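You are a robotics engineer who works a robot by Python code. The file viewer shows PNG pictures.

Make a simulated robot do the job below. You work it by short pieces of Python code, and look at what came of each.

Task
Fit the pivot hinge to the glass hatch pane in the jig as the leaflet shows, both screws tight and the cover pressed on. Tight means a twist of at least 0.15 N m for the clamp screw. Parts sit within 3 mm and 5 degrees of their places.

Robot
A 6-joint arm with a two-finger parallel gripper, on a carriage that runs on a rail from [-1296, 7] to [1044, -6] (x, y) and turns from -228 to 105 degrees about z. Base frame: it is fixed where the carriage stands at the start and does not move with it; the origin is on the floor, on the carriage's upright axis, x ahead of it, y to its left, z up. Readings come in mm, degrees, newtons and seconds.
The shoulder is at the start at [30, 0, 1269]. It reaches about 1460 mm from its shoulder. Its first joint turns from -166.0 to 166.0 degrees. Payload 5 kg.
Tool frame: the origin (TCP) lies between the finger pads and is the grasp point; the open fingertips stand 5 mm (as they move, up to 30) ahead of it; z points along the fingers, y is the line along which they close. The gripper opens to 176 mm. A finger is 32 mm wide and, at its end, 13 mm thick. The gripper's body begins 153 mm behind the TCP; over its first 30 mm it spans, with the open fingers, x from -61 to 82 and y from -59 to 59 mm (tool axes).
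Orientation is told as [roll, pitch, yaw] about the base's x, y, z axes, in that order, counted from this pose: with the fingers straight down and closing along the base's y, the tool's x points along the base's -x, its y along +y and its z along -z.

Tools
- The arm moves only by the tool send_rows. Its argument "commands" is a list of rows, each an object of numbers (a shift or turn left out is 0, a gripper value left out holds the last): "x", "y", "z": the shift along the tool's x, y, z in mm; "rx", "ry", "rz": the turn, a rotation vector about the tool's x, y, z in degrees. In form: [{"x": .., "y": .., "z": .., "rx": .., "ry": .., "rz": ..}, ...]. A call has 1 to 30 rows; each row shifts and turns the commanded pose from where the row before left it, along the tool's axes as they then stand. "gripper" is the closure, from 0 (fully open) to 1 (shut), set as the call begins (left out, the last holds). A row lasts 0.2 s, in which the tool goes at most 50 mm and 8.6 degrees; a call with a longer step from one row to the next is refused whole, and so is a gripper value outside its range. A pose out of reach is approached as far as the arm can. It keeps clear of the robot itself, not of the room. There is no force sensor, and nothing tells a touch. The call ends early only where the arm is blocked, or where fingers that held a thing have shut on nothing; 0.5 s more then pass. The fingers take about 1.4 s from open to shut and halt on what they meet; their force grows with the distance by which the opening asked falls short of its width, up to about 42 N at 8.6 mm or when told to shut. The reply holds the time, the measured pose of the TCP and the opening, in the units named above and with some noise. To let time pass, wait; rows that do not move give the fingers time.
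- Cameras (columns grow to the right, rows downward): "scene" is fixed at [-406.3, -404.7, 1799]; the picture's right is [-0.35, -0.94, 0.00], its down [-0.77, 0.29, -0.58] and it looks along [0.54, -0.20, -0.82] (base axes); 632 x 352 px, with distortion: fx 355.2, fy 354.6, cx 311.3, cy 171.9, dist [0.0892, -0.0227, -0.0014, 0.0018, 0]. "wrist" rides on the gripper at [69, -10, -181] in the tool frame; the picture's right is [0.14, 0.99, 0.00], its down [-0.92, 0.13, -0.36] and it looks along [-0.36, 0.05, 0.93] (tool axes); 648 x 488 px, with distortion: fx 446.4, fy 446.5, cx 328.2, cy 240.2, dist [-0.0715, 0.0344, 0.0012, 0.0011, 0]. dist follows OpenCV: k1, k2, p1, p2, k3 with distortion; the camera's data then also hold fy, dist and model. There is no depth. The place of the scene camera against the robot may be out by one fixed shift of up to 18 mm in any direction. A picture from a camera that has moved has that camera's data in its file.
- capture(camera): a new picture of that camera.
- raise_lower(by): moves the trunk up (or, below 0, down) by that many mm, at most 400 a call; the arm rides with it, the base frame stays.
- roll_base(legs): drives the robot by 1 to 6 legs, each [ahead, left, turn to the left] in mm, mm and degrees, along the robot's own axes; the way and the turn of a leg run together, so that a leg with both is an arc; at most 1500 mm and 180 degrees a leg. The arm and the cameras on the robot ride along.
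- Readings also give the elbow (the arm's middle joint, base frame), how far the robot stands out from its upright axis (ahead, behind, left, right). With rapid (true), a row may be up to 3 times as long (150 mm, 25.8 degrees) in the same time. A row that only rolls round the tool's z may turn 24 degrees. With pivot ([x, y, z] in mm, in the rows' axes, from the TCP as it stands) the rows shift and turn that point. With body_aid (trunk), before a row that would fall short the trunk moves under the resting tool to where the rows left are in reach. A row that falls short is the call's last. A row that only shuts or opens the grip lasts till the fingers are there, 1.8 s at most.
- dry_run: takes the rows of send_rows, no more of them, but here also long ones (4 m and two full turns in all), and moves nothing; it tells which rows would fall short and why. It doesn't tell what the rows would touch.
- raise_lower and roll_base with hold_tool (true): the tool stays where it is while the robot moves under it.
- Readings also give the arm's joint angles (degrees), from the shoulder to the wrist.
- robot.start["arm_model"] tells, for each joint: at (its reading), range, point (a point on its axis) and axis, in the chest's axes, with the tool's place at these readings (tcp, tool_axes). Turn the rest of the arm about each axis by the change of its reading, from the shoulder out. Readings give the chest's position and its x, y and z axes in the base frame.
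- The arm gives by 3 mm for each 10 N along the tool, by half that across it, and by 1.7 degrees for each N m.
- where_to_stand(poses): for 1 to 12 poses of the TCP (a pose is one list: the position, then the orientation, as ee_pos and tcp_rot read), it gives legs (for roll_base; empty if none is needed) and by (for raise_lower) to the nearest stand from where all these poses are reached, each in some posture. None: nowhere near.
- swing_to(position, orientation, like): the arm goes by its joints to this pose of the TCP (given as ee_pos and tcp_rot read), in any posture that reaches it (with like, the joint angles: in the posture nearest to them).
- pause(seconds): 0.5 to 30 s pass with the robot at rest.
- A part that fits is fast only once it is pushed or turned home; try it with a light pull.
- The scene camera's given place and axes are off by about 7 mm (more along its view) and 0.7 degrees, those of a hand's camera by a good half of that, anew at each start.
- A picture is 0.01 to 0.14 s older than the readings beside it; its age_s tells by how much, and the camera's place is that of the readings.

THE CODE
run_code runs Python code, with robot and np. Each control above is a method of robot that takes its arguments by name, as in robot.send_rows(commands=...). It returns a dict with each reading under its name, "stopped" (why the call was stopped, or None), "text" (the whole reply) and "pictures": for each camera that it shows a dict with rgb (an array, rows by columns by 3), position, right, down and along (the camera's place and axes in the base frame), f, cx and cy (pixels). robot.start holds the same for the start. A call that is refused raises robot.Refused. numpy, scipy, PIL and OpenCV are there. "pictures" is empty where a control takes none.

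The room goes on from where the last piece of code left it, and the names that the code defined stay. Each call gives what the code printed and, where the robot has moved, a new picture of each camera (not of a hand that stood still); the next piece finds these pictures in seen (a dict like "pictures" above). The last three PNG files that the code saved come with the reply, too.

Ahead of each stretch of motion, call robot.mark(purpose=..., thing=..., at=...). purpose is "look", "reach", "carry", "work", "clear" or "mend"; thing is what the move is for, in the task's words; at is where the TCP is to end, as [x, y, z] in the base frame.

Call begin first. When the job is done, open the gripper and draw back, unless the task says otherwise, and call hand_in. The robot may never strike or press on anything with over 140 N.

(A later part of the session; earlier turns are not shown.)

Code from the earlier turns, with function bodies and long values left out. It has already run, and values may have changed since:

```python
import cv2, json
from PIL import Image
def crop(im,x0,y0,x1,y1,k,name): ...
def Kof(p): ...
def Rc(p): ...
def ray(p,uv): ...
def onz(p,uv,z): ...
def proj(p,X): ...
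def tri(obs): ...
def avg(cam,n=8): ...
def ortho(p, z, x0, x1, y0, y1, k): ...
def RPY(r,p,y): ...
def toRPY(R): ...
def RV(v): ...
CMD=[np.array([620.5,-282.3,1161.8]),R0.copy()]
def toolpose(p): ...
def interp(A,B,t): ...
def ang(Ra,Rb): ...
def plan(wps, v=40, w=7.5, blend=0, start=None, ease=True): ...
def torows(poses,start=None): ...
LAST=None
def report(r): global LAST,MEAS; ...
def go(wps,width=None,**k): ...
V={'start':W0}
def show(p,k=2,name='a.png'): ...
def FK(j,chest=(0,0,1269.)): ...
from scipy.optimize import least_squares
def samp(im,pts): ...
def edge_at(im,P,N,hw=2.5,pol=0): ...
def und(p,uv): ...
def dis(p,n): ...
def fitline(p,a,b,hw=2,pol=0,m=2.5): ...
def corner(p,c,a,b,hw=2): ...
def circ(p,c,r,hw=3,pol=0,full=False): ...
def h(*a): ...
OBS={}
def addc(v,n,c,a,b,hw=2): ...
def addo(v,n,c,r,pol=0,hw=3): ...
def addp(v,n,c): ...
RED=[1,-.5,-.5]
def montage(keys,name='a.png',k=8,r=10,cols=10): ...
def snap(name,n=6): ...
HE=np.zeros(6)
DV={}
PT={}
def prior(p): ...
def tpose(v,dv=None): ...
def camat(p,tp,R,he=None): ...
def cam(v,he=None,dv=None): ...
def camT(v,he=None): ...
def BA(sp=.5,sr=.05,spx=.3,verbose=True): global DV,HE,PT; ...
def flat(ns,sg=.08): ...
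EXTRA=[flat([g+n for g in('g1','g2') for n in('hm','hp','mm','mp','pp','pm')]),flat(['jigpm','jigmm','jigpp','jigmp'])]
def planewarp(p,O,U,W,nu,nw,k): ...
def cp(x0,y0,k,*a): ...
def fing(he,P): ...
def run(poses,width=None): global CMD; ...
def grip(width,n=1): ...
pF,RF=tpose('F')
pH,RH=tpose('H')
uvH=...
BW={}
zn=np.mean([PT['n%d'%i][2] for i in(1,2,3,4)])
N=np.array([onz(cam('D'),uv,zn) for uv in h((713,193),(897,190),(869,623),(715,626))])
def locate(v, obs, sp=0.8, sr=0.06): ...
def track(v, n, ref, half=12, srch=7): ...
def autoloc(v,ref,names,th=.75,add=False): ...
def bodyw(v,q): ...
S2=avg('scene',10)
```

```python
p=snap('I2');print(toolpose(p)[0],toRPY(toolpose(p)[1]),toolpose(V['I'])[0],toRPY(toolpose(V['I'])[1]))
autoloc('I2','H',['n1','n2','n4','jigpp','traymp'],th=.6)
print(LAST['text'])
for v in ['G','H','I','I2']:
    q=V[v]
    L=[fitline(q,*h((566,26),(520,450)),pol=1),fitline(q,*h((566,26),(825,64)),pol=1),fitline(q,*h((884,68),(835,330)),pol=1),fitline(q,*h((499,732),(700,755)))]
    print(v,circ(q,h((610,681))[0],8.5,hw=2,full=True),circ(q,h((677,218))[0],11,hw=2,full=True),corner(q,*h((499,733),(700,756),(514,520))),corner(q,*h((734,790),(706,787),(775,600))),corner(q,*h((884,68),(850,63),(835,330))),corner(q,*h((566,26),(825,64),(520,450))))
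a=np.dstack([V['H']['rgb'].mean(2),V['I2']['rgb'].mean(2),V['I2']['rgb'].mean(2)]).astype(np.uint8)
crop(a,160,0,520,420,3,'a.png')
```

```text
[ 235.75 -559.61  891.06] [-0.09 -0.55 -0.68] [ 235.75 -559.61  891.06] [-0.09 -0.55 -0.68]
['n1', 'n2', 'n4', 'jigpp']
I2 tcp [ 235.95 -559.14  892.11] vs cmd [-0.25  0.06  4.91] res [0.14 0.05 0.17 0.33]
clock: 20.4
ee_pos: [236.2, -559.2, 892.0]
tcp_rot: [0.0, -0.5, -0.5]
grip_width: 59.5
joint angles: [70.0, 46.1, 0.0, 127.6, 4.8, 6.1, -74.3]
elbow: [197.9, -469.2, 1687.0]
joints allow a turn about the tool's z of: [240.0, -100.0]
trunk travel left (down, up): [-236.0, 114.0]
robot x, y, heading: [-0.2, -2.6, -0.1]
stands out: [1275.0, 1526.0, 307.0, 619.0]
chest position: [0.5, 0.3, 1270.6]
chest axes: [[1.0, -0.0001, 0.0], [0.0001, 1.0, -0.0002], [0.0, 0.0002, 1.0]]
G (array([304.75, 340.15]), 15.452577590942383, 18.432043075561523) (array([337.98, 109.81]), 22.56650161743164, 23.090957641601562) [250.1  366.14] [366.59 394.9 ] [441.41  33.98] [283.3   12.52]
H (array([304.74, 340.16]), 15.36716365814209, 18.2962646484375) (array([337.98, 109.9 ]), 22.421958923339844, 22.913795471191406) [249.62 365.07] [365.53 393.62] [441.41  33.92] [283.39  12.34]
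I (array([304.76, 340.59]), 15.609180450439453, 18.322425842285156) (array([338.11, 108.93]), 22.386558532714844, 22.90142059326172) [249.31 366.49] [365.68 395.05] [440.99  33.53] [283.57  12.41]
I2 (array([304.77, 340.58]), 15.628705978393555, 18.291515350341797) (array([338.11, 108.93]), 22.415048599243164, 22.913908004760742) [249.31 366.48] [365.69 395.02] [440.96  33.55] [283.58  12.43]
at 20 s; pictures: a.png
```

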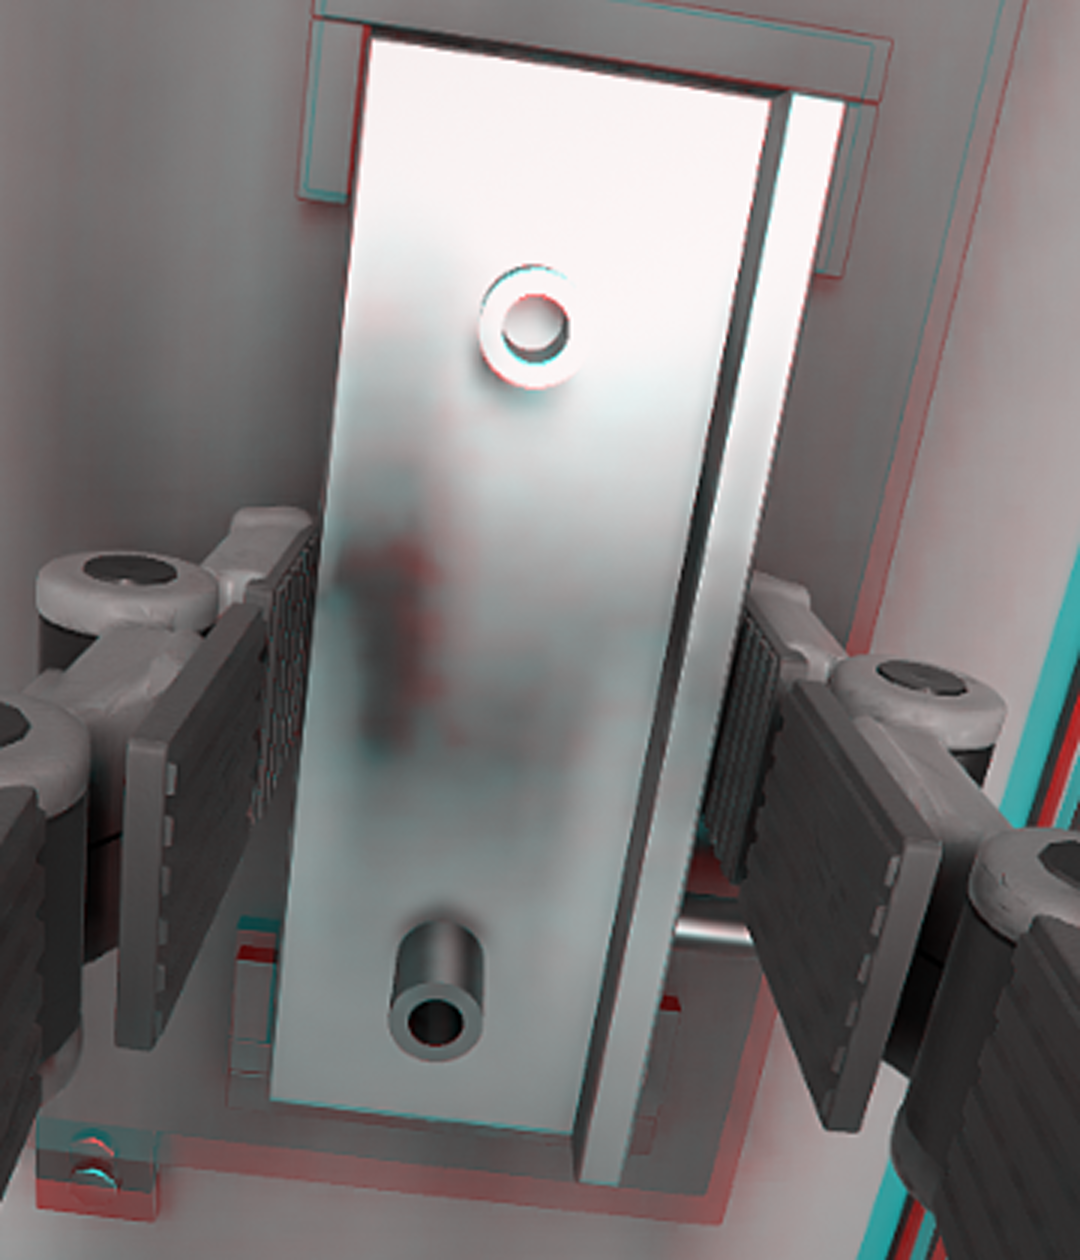

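```python
robot.mark(purpose='mend',thing='hinge body',at=[236,-559,888])
Rn=RPY(0,0,.1)
r=run([[np.array(p,float),R] for p,R in [((236.1,-559.1,891),RPY(0,0,-.2)),((235.9,-558.9,894),Rn),((235.9,-558.9,894),Rn),((235.9,-558.9,891.5),Rn),((235.9,-558.9,889),Rn),((235.9,-558.9,887.3),Rn),((235.9,-558.9,887.2),Rn)]])
show(snap('J'))
autoloc('J','H',['n1','n2','n4','jigpp','traymp'],th=.6)
```

```text
t 21.9 stop None grip 59.5 | cmd [ 235.9 -558.9  887.2] [0.  0.  0.1] | cam-cmd [-1.05  0.37  4.99] [ 0.09 -0.23 -0.28] | ee-cmd [-0.1 -0.4  4.1] | j [70.0, 46.1, 0.0, 127.6, 2.6, 6.2, -72.5]
['n1', 'n2', 'n4', 'jigpp']
J tcp [ 235.29 -559.04  892.07] vs cmd [-0.61 -0.14  4.87] res [0.34 0.28 0.09 0.27]
at 22 s; pictures: scene, wrist, a.png
```

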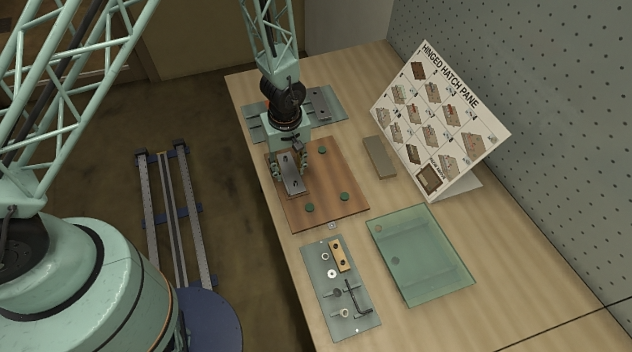

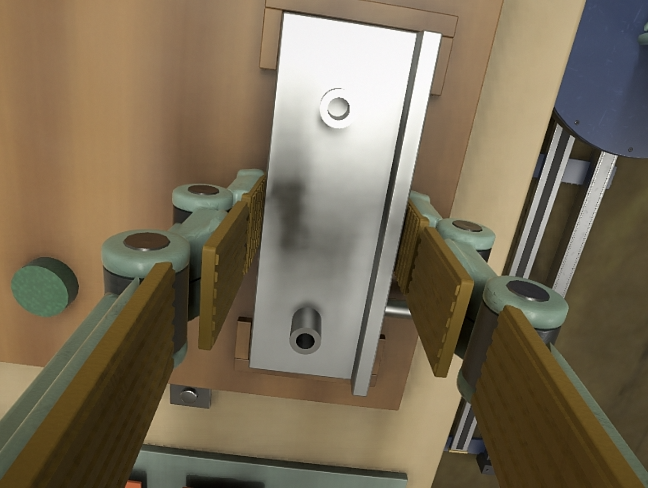

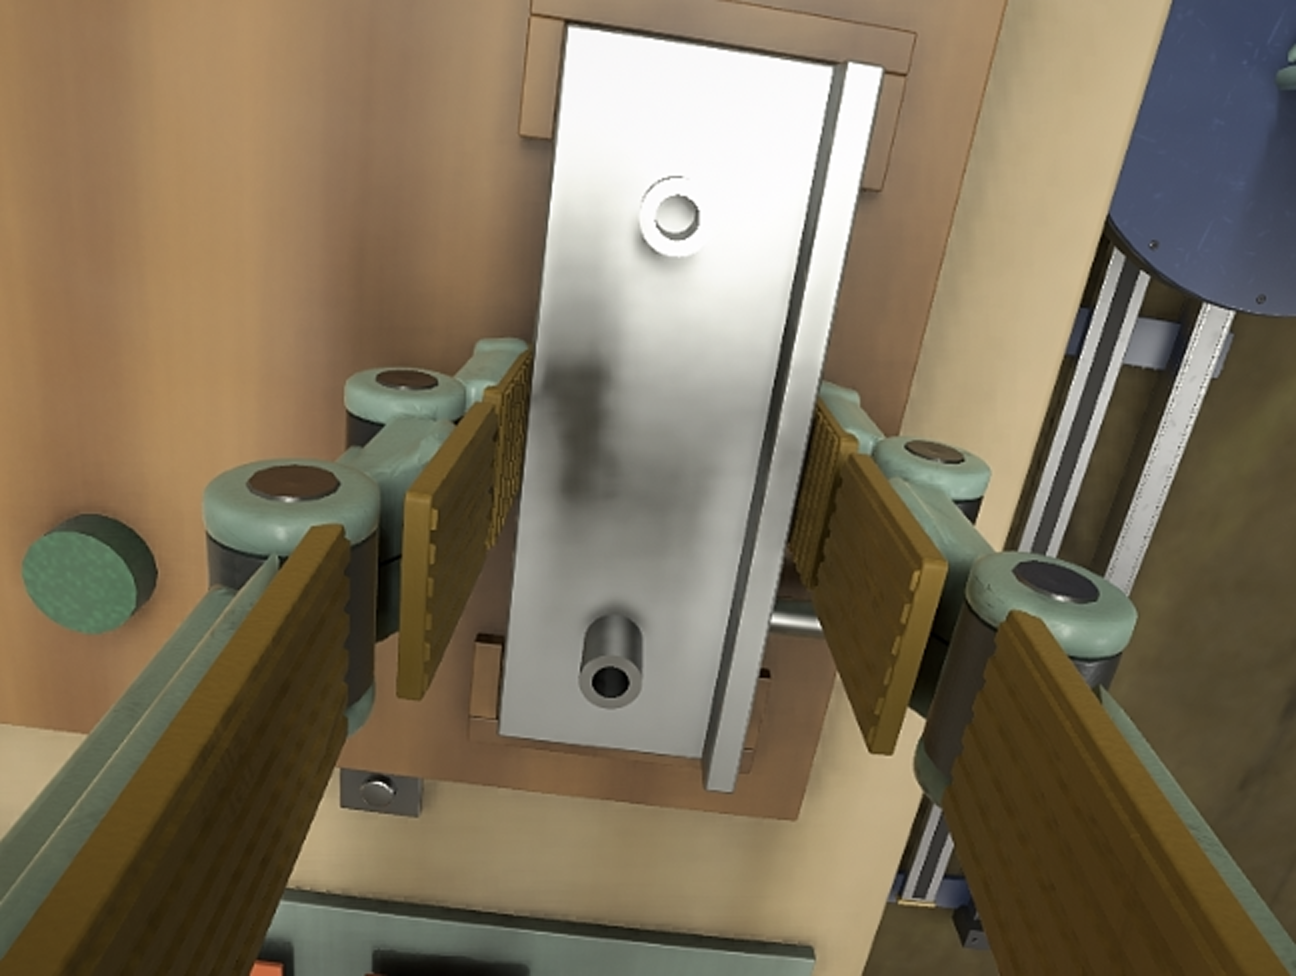

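```python
def bfeat(v):
    q=V[v]
    return dict(bossp=circ(q,h((610,681))[0],8.5,hw=2),bossm=circ(q,h((677,218))[0],11,hw=2),bpm=corner(q,*h((499,733),(700,756),(514,520))),blipp=corner(q,*h((734,790),(706,787),(775,600))),blipm=corner(q,*h((884,68),(850,63),(835,330))),bmm=corner(q,*h((566,26),(825,64),(520,450))))
fH=bfeat('H');ZB=dict(bossp=893.9,bossm=893.9,bpm=875.3,bmm=875.3,blipm=887.8,blipp=887.8)
MB=np.array([onz(camT('H'),fH[n],(RF.T@(np.r_[PT[n][:2],ZB[n]]-pF))[2]) for n in fH])
for v in 'IJ':
    f=bfeat(v);uv=np.array([f[n] for n in fH]);c0=MB.mean(0)
    o=least_squares(lambda d:(proj(camT(v),(MB-c0)@RV(d[3:]).T+c0+d[:3])-uv).ravel(),np.zeros(6))
    p,R=tpose(v);print(v,o.x,np.abs(o.fun).max());print(list(fH));print(((MB-c0)@RV(o.x[3:]).T+c0+o.x[:3])@R.T+p)
def overlay(v,box,k,polys,name,c=None):
    c=c or cam(v);x0,y0,x1,y1=box
    im=cv2.resize(c['rgb'][y0:y1,x0:x1],None,fx=k,fy=k,interpolation=cv2.INTER_CUBIC)
    for P,col in polys:
        uv=(proj(c,P)-[x0,y0]+.5)*k-.5;cv2.polylines(im,[np.int32(uv*16)],True,col,1,cv2.LINE_AA,4)
    Image.fromarray(im).save(name)
overlay('J',(225,290,410,415),7,[(N,(0,255,255))],'b.png');overlay('J',(245,0,470,110),6,[(N,(0,255,255))],'a.png')
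overlay('D',(335,270,460,335),10,[(N,(0,255,255))],'c.png')
```

```text
I [ 0.19 -0.   -0.18 -0.01 -0.75  0.01] 0.10667032672313326
['bossp', 'bossm', 'bpm', 'blipp', 'blipm', 'bmm']
[[ 286.09 -563.43  895.6 ]
 [ 186.78 -562.56  893.56]
 [ 317.55 -588.88  877.73]
 [ 317.21 -530.51  890.04]
 [ 155.92 -529.22  886.71]
 [ 155.56 -587.47  874.39]]
J [ 0.3  -0.02 -0.23 -0.01 -1.12  0.06] 0.22468195784125555
['bossp', 'bossm', 'bpm', 'blipp', 'blipm', 'bmm']
[[ 285.31 -563.02  895.56]
 [ 185.99 -562.86  893.4 ]
 [ 316.96 -588.19  877.65]
 [ 316.19 -529.86  890.14]
 [ 154.9  -529.71  886.63]
 [ 154.97 -587.93  874.12]]
at 22 s; pictures: b.png, a.png, c.png
```

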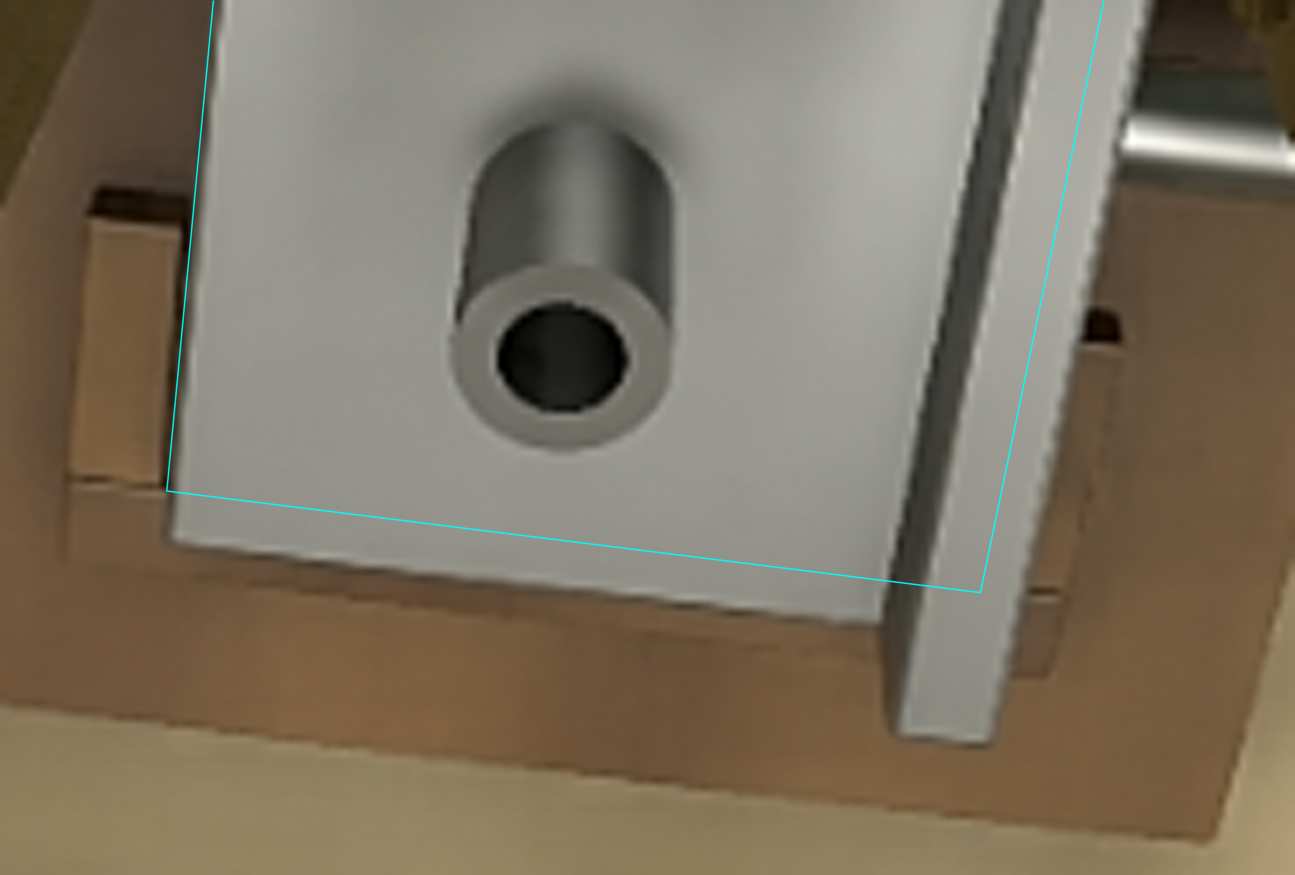

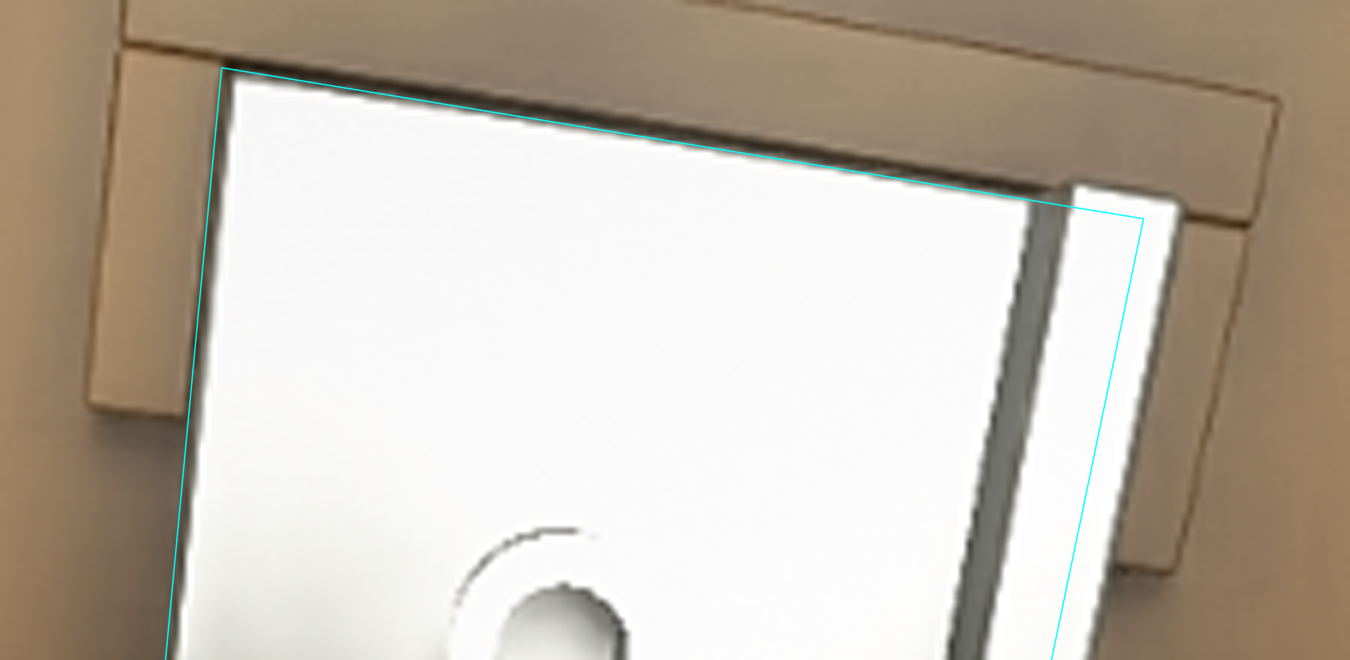

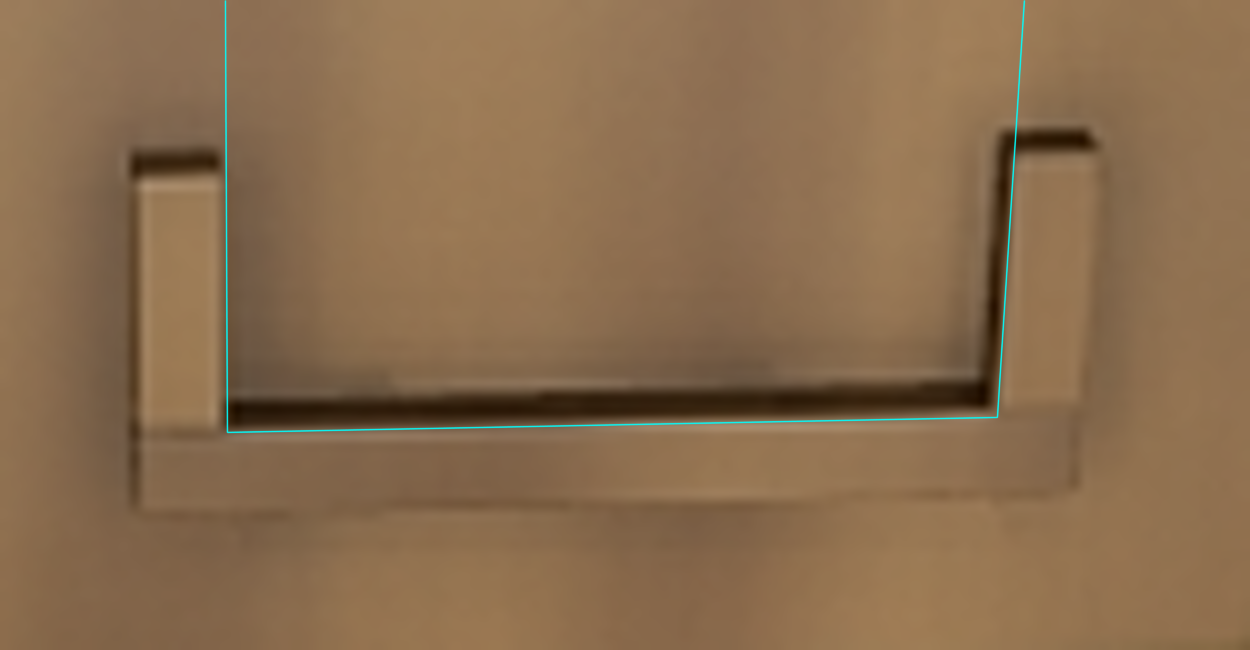

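```python
robot.mark(purpose='clear',thing='hinge body',at=[236,-559,940])
r=grip(67,2)
show(snap('K'))
autoloc('K','H',['n1','n2','n4','jigpp','traymp'],th=.6)
```

```text
t 27.3 stop None grip 67.3 | cmd [ 235.9 -558.9  887.2] [0.  0.  0.1] | cam-cmd [-0.1   0.15  3.32] [ 0.09 -0.09 -0.3 ] | ee-cmd [0.4 0.  3.6] | j [69.9, 46.1, 0.0, 127.6, 1.5, 6.3, -71.3]
['n1', 'n2', 'n4', 'jigpp']
K tcp [ 235.74 -558.63  891.6 ] vs cmd [-0.16  0.27  4.4 ] res [0.21 0.18 0.11 0.12]
at 27 s; pictures: scene, wrist, a.png
```

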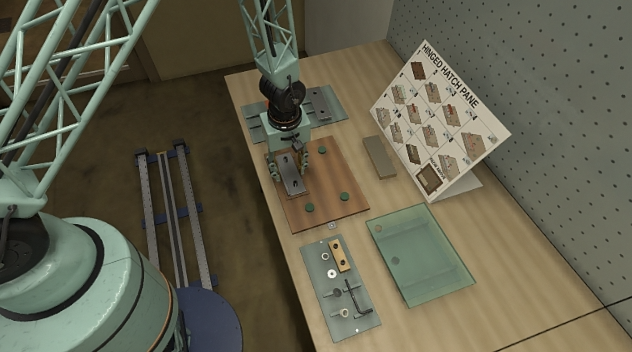

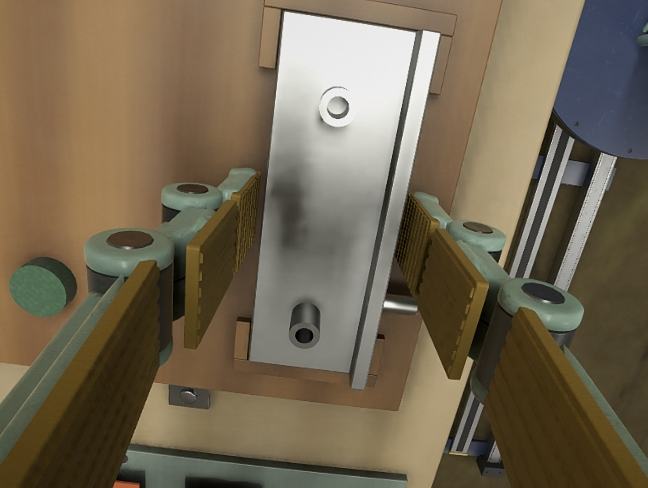

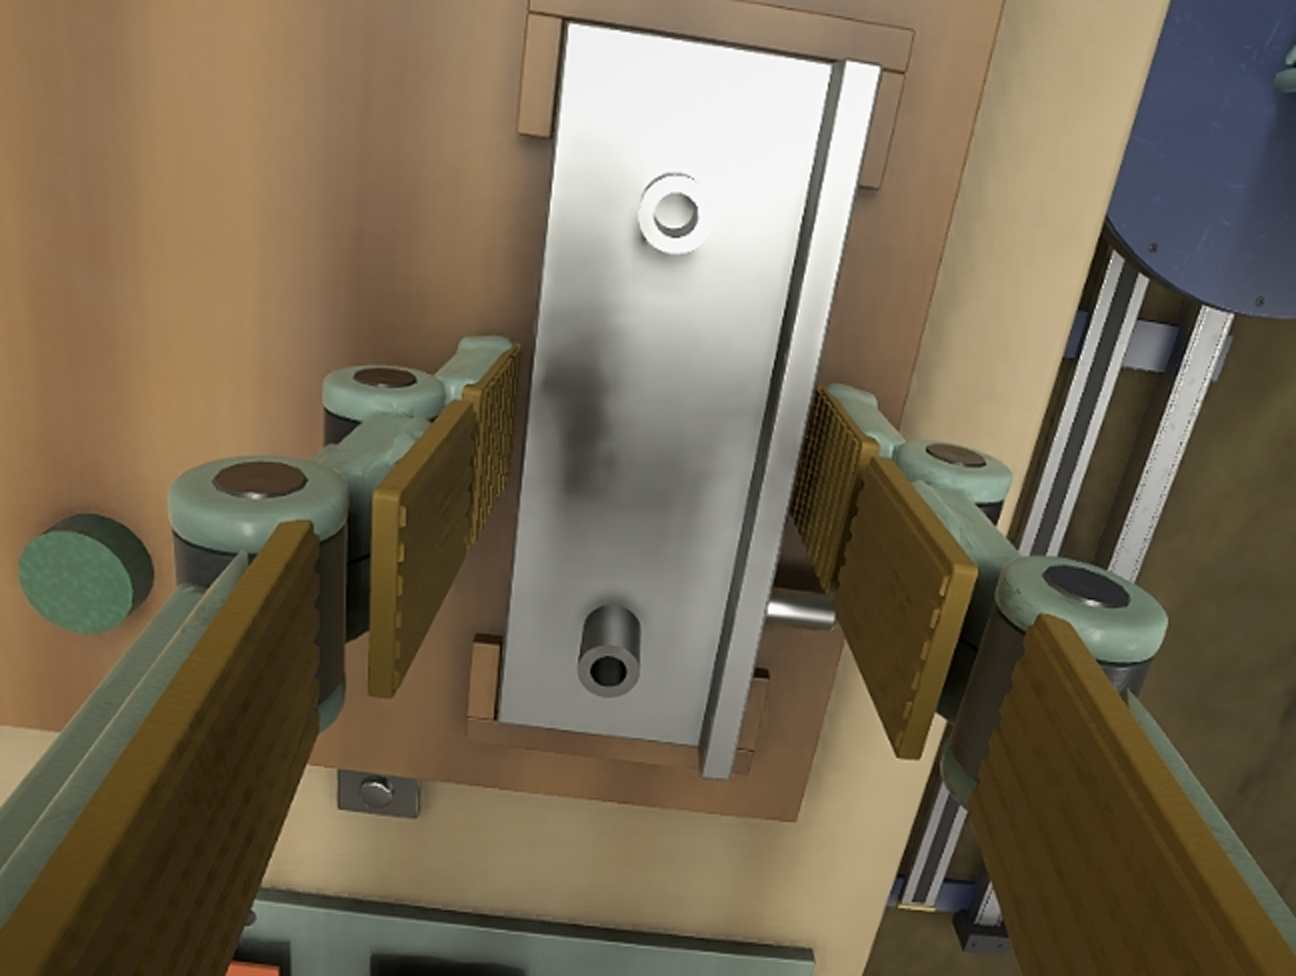

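```python
q=V['K']
f=dict(bossp=circ(q,h((608,670))[0],8.5,hw=2),bossm=circ(q,h((676,215))[0],11,hw=2),bpm=corner(q,*h((499,722),(698,745),(513,520))),blipp=corner(q,*h((729,779),(703,776),(768,600))),blipm=corner(q,*h((881,67),(848,61),(832,330))),bmm=corner(q,*h((566,23),(825,61),(521,450))))
uv=np.array([f[n] for n in fH]);c0=MB.mean(0)
o=least_squares(lambda d:(proj(camT('K'),(MB-c0)@RV(d[3:]).T+c0+d[:3])-uv).ravel(),np.zeros(6))
p,R=tpose('K');print(o.x,np.abs(o.fun).max());print(list(fH));print(((MB-c0)@RV(o.x[3:]).T+c0+o.x[:3])@R.T+p)
```

```text
[ 0.7  -0.43  2.73  0.15 -0.04  0.26] 0.21305938071185437
['bossp', 'bossm', 'bpm', 'blipp', 'blipm', 'bmm']
[[ 285.52 -563.18  891.08]
 [ 186.19 -562.63  891.05]
 [ 316.69 -588.53  872.56]
 [ 316.41 -530.16  884.9 ]
 [ 155.08 -529.38  884.85]
 [ 154.66 -587.63  872.51]]
at 27 s; pictures: none, as the robot has not moved
```

```python
def tip(w): return 29.7-(115-np.sqrt(115**2-(w/2-17.1)**2))
for n in f: OBS[('K','N'+n)]=f[n]
autoloc('K','H',['n1','n2','n4','jigpp'],th=.6,add=True)
gc=(PT['g1hm']+PT['g1hp'])/2;d=PT['g1hp']-PT['g1hm'];gy=np.degrees(np.arctan2(d[1],d[0]));print(gc,gy)
robot.mark(purpose='reach',thing='first gasket',at=[501,-600,871])
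Rg=RPY(0,0,-90+gy)
r=go([((235.9,-558.9,945),CMD[1]),((gc[0],gc[1],935),Rg),((gc[0],gc[1],895),Rg)],width=173,v=35,blend=25)
show(snap('L'))
```

```text
['n1', 'n2', 'n4', 'jigpp']
K tcp [ 235.74 -558.62  891.49] vs cmd [-0.16  0.28  4.29] res [0.16 0.11 0.01 0.16]
[ 501.31 -599.43  869.17] -0.339523887419037
t 30.9 stop None grip 173.2 | cmd [ 501.31 -599.43  895.  ] [  0.     0.   -90.34] | cam-cmd [-1.68  1.13 -0.9 ] [ 0.3   0.24 -0.01] | ee-cmd [-0.91  0.63  0.5 ] | j [51.9, 51.2, 0.0, 105.2, 0.1, 23.9, 38.3]
at 31 s; pictures: scene, wrist, a.png
```

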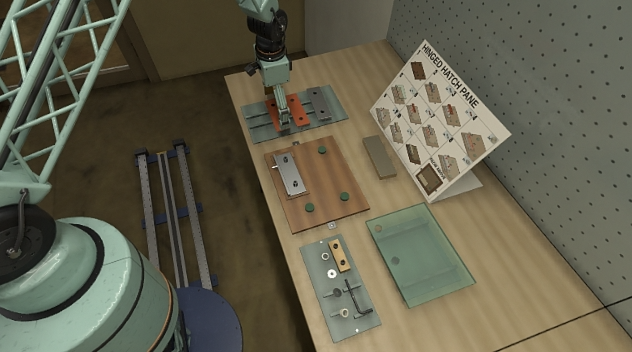

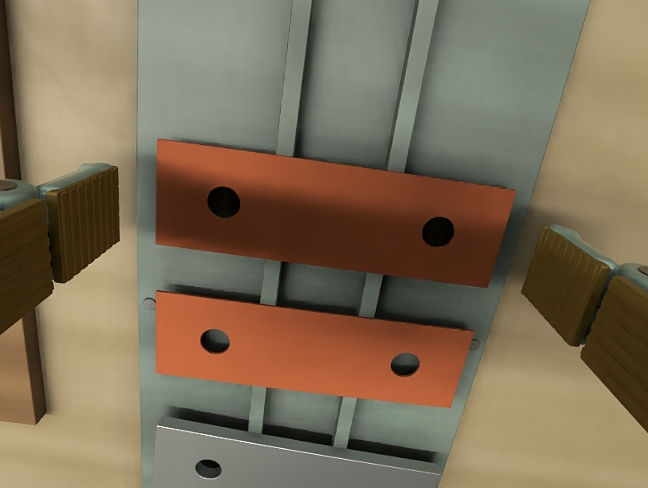

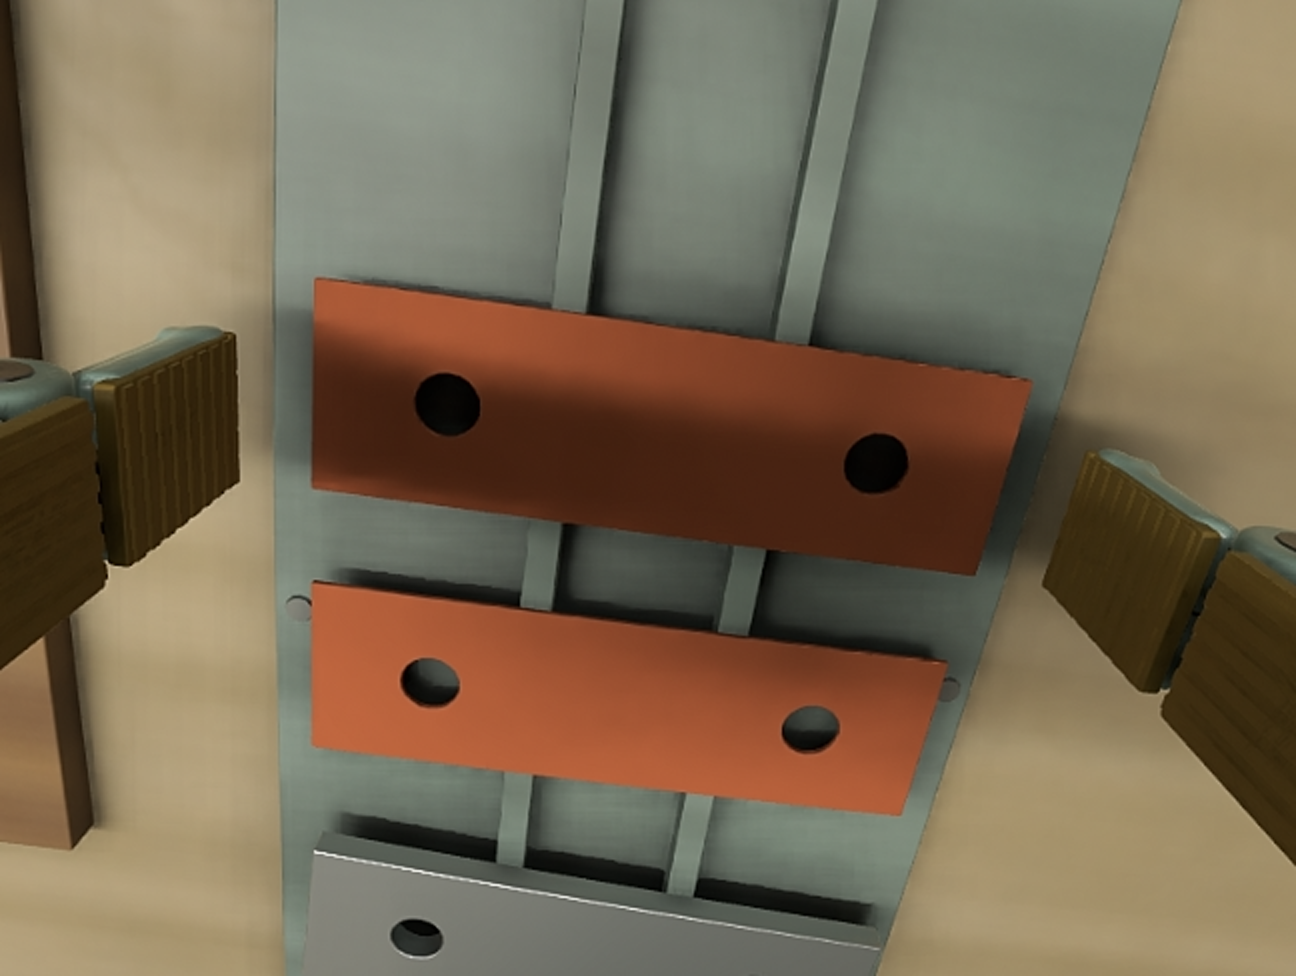

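```python
for g,q in [('g1',[(312,488),(315,279),(1031,382),(975,575)]),('g2',[(312,746),(313,582),(947,663),(901,816)])]:
    for i,n in enumerate(['mm','mp','pp','pm']):
        if n in('mm','pm'): addc('L',g+n,q[i],q[i-1],q[(i+1)%4])
addo('L','g1hm',(447,404),32,RED);addo('L','g1hp',(876,463),31,RED);addo('L','g2hm',(430,682),(29,25),RED);addo('L','g2hp',(810,729),(29,24),RED)
addo('L','trays',(299,608),12,hw=2);addc('L','jigpm',(71,850),(5,843),(48,640))
BA(sp=.7,verbose=['L'])
for n in ['g1hm','g1hp','g1mm','g1pm','g2hm','g2hp','traymp','jigpm','table']:print(n,PT[n])
def circ3(c,X,r,hw=2,pol=0,arc=(0,360),fixr=False,it=3):
    # fit a level circle (centre xy, radius) at height X[2] to the edges in picture c
    X=np.array(X,float);th=np.radians(np.concatenate([np.arange(a,b,4.) for a,b in np.reshape(arc,(-1,2))]))
    for i in range(it):
        D=np.c_[np.cos(th),np.sin(th),0*th];T=np.c_[-np.sin(th),np.cos(th),0*th]
        P=proj(c,X+D*r);t=proj(c,X+D*r+T*.01)-P;n=np.c_[t[:,1],-t[:,0]];n/=np.linalg.norm(n,axis=1)[:,None]
        n*=np.sign(((proj(c,X+D*(r+.1))-P)*n).sum(1))[:,None]
        E,w=edge_at(c['rgb'],P,n,hw if i==0 else min(hw,1.25),pol);Q=np.array([onz(c,e,X[2])[:2] for e in E])
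        o=least_squares(lambda x:np.r_[np.linalg.norm(Q-x[:2],axis=1)-(r if fixr else x[2]),(x[2]-r)*1e-3],np.r_[X[:2],r],loss='cauchy',f_scale=.1)
        X[:2]=o.x[:2];r=r if fixr else o.x[2]
    return X,round(float(r),2),round(float(np.median(np.abs(o.fun))),3),len(E)
print(circ3(cam('L'),PT['g1hm'],7.4,pol=RED),circ3(cam('L'),PT['g1hp'],7.4,pol=RED))
print(circ3(cam('F'),PT['bossp'],7),circ3(cam('F'),PT['bossp'],4))
print(circ3(cam('K'),[285.5,-563.2,890.5],7),circ3(cam('K'),[186.2,-562.6,890.5],7))
```

```text
HE [-6.25 -0.53 11.37 -0.26  0.06 -0.19] sd [0.4  0.44 2.33 0.07 0.07 0.08] cost 66.2
L [ 0.12 -0.19 -0.88 -0.    0.01  0.05] vs cam [ 0.51 -0.44 -0.18] vs ee [-0.27  0.06 -1.58] vs cmd [-1.18  0.69 -1.08] rms 0.15 []
g1hm [ 451.55 -599.    868.9 ]
g1hp [ 551.27 -599.53  868.91]
g1mm [ 420.51 -623.74  868.94]
g1pm [ 582.17 -624.74  868.91]
g2hm [ 451.13 -673.89  868.9 ]
g2hp [ 550.87 -674.4   868.91]
traymp [ 407.97 -484.13  856.8 ]
jigpm [ 345.56 -753.41  862.93]
table [ 790.74 -466.47  849.27]
(array([ 451.65, -599.  ,  868.9 ]), 7.38, 0.057, 90) (array([ 551.27, -599.58,  868.91]), 7.4, 0.059, 90)
(array([ 554.75, -524.11,  893.28]), 6.96, 0.063, 85) (array([ 554.72, -524.1 ,  893.28]), 4.09, 0.059, 90)
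(array([ 285.69, -563.1 ,  890.5 ]), 6.96, 0.06, 87) (array([ 186.34, -562.54,  890.5 ]), 6.98, 0.047, 87)
at 31 s; pictures: none, as the robot has not moved
```

```python
r=go([((501.8,-599.6,871.0),RPY(0,0,-90.33))],v=12)
r=grip(156,2)
show(snap('M'))
```

```text
t 32.0 stop None grip 173.2 | cmd [ 501.8 -599.6  871. ] [  0.     0.   -90.33] | cam-cmd [ 0.67 -0.47  0.42] [0.3  0.11 0.17] | ee-cmd [ 0.5 -0.5  0.9] | j [51.8, 53.1, 0.0, 104.7, 0.2, 22.5, 38.2]
t 33.0 stop None grip 161.6 | cmd [ 501.8 -599.6  871. ] [  0.     0.   -90.33] | cam-cmd [ 0.56 -0.5   1.  ] [0.23 0.14 0.17] | ee-cmd [ 0.4 -0.5  1.4] | j [51.8, 53.1, 0.0, 104.7, 0.0, 22.4, 38.4]
at 33 s; pictures: scene, wrist, a.png
```

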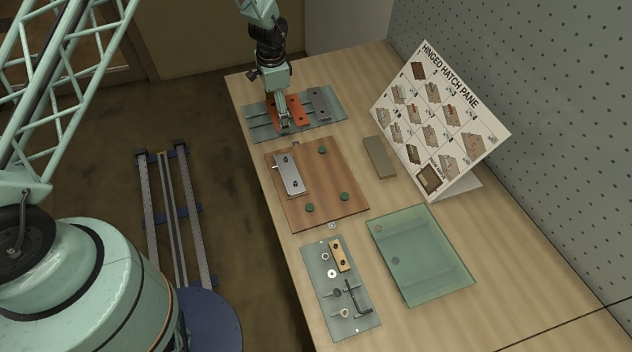

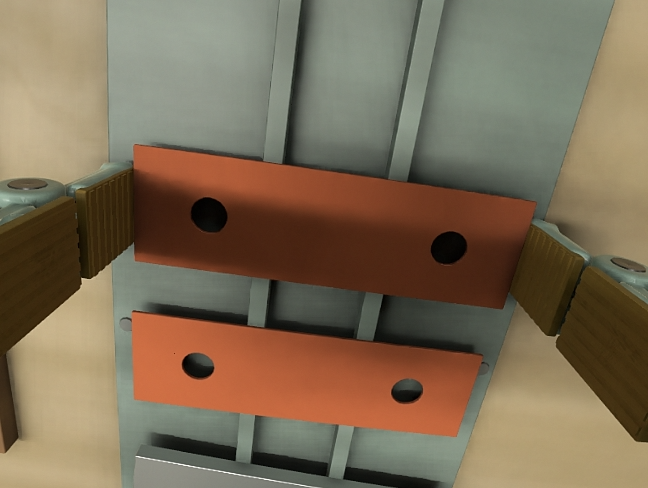

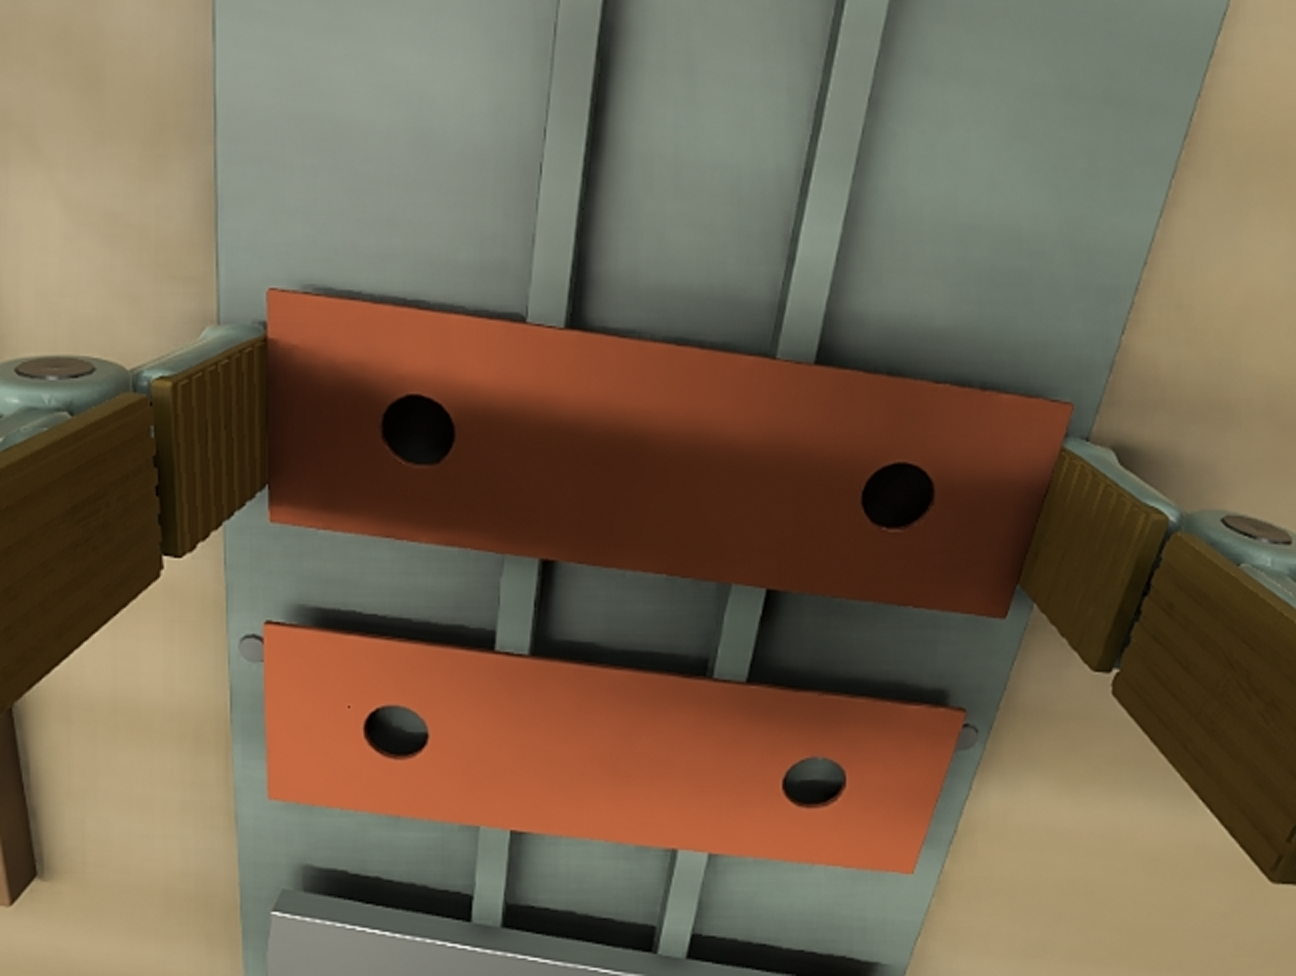

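```python
addo('M','g2hm',(396,731),(32,26),RED);addo('M','g2hp',(814,782),(31,26),RED);addc('M','g2mm',(268,798),(265,623),(913,873));addc('M','g2pm',(913,873),(268,798),(965,713));addc('M','jigpm',(10,905),(0,904),(2,840)) if 0 else None
locate('M',{n:OBS[('M',n)] for n in['g2hm','g2hp','g2mm','g2pm']})
p,R=tpose('M')
GH=[R.T@(circ3(cam('M'),PT[n],7.4,hw=4,pol=RED)[0]-p) for n in['g1hm','g1hp']];print(GH)
BOSS=np.array([[186.34,-562.54,890.5],[285.69,-563.1,890.5]])
robot.mark(purpose='carry',thing='first gasket',at=[236,-563,879])
Rg=RPY(0,0,-90.32);t=BOSS.mean(0)-Rg@np.mean(GH,0);print(t)
r=go([((501.8,-599.6,925),CMD[1]),((t[0]-.5,t[1],925),Rg),((t[0]-.5,t[1],t[2]+4.5),Rg)],v=32,blend=25)
show(snap('N'))
```

```text
M tcp [ 502.73 -599.72  871.3 ] vs cmd [ 0.93 -0.12  0.3 ] res [0.13 0.12 0.09 0.14]
[array([  0.49, -49.52,   2.54]), array([ 0.3 , 50.22,  2.26])]
[ 235.66 -563.21  892.9 ]
t 36.0 stop None grip 161.6 | cmd [ 235.16 -563.21  897.4 ] [  0.     0.   -90.32] | cam-cmd [ 0.02  1.2  -0.51] [0.32 0.19 0.13] | ee-cmd [-0.46  1.81 -0.1 ] | j [69.9, 45.6, 0.0, 127.1, -0.4, 7.7, 20.6]
at 36 s; pictures: scene, wrist, a.png
```

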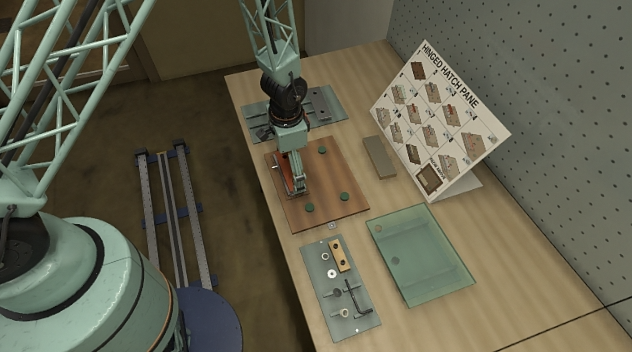

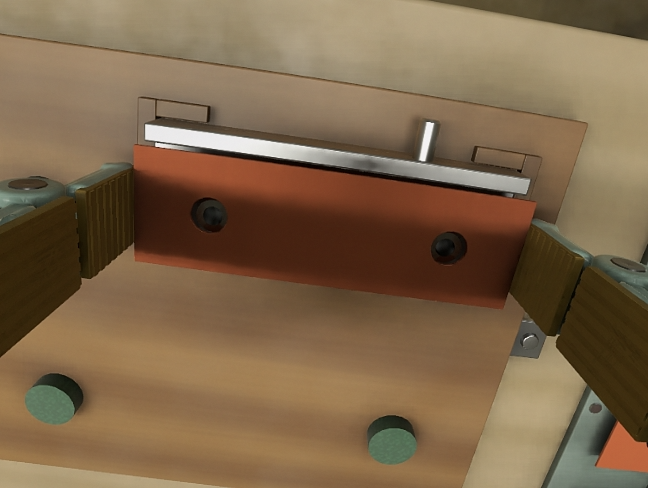

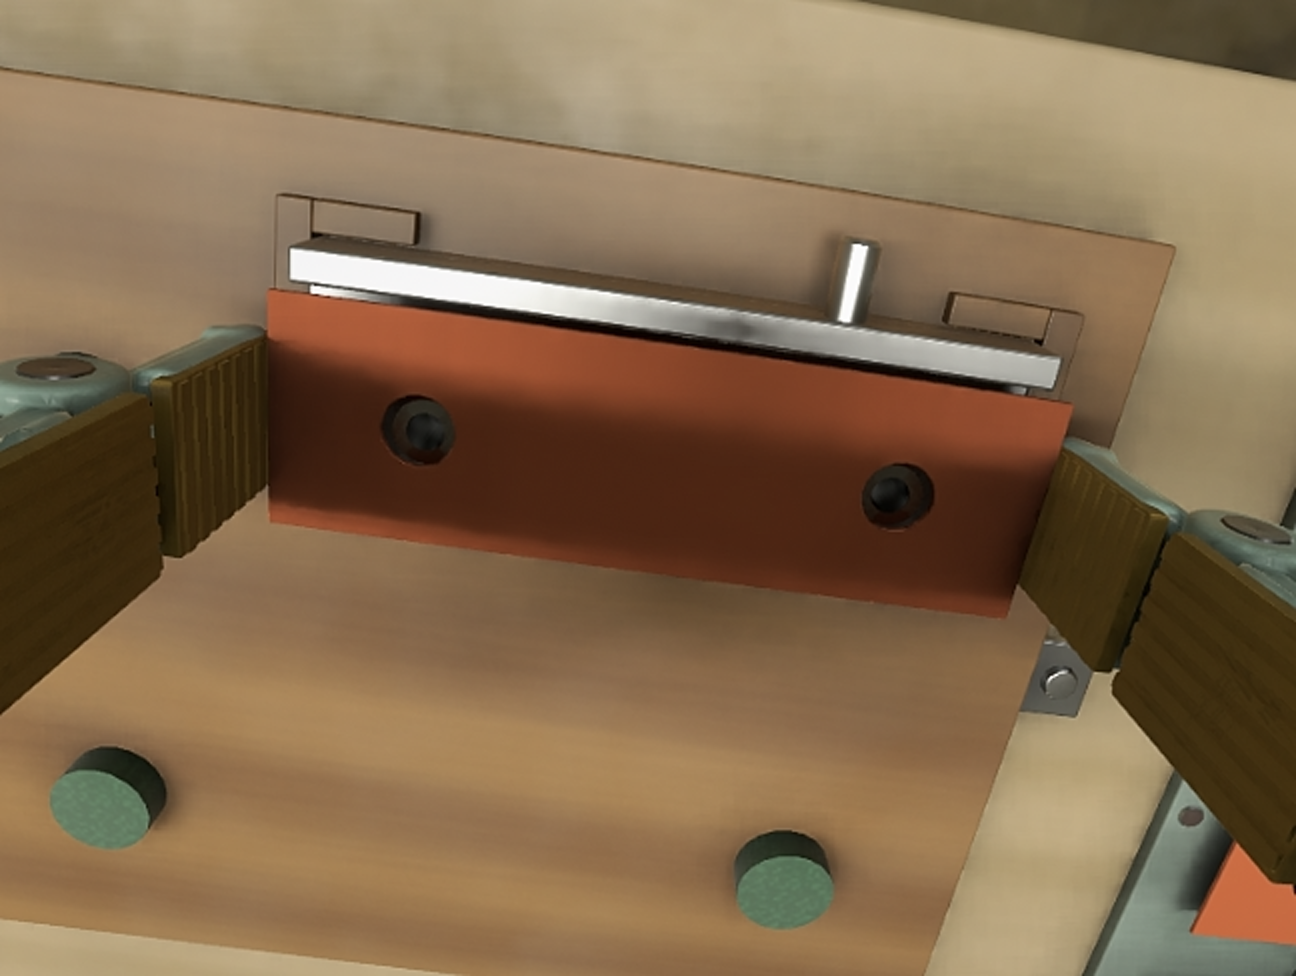

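```python
snap('N',16)
addc('N','jigpp',(1175,245),(700,160),(1115,440));addo('N','padpm',(785,888),(48,40),pol=[-.2,-1,-.2]);addo('N','padmm',(101,808),(50,40),pol=[-.2,-1,-.2]);addo('N','trays',(1191,816),(12,10),hw=2)
addc('N','g2mm',(1192,934),(1232,850),(1294,943));addp('N','n1',(277,196))
addp('N','Nblipm',(290,247));addp('N','Nblipp',(1061,357));addo('N','Nbossm',(424,429),19,hw=2,pol=1);addo('N','Nbossp',(891,495),18,hw=2,pol=1)
def flat2(ns,sg=.15): return flat(ns,sg)
EXTRA+= [flat(['padpm','padmm'],.15),flat(['Nbossm','Nbossp'],.1),flat(['n1','n2','n3','n4'],.15)]
montage([k for k in OBS if k[0]=='N'],k=4,r=30,cols=5)
BA(sp=.7,verbose=['N','K','M','H'])
for n in ['Nbossm','Nbossp','Nblipm','Nblipp','padpm','padmm','jigpp','n1','table']:print(n,PT[n])
def boost(v,box,k,g,name):
    x0,y0,x1,y1=box;im=cv2.resize(V[v]['rgb'][y0:y1,x0:x1],None,fx=k,fy=k,interpolation=cv2.INTER_CUBIC)
    im=(255*np.clip(im/255*g,0,1)**.7).astype(np.uint8)
    if name: Image.fromarray(im).save(name)
    return im
Image.fromarray(np.hstack([boost('N',(185,190,235,240),12,3,None),boost('N',(424,223,474,273),12,3,None)])).save('b.png')
p,R=tpose('M');GH=[R.T@(circ3(cam('M'),PT[n],7.4,hw=4,pol=RED)[0]-p) for n in['g1hm','g1hp']]
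p,R=tpose('N')
for g,n in zip(GH,['Nbossm','Nbossp']):
    a=circ3(camT('N'),g,7.4,pol=RED);print(g,a,p+R@a[0],circ3(cam('N'),PT[n],4.1,pol=1))
```

```text
HE [-6.11 -0.56 12.13 -0.26  0.06 -0.22] sd [0.36 0.35 2.26 0.05 0.06 0.07] cost 83.0
H [-0.21  0.49 -0.06  0.02  0.02  0.01] vs cam [-0.24  0.86  0.81] vs ee [-0.19  0.12 -0.93] vs cmd [1.31 0.12 1.67] rms 0.36 []
K [-0.16 -0.02  0.62  0.   -0.02  0.03] vs cam [ 0.09 -0.09  0.76] vs ee [-0.41  0.06  0.48] vs cmd [-0.01  0.06  4.08] rms 0.10 []
M [ 0.25  0.28 -0.82  0.01  0.   -0.  ] vs cam [ 0.17  0.28 -0.62] vs ee [ 0.33  0.28 -1.02] vs cmd [ 0.73 -0.22  0.38] rms 0.06 []
N [ 0.51  0.29  0.65  0.02 -0.04 -0.01] vs cam [0.27 0.6  0.85] vs ee [ 0.75 -0.02  0.44] vs cmd [0.29 1.8  0.34] rms 0.24 []
Nbossm [ 186.17 -562.75  888.69]
Nbossp [ 286.19 -563.2   888.69]
Nblipm [ 154.9  -529.31  882.24]
Nblipp [ 317.9  -529.62  881.57]
padpm [ 290.67 -693.34  872.13]
padmm [  95.   -692.63  872.23]
jigpp [ 346.94 -503.42  862.1 ]
n1 [ 145.97 -520.96  867.08]
table [ 790.46 -466.35  848.55]
[  0.6  -49.53   3.32] (array([  0.55, -49.51,   3.32]), 7.43, 0.056, 90) [ 185.94 -560.67  894.55] (array([ 186.11, -562.87,  888.69]), 4.15, 0.054, 70)
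[ 0.43 50.23  3.06] (array([ 0.3 , 50.3 ,  3.06]), 7.53, 0.058, 90) [ 285.75 -561.27  894.55] (array([ 286.09, -563.24,  888.69]), 4.12, 0.046, 67)
at 36 s; pictures: a.png, b.png
```

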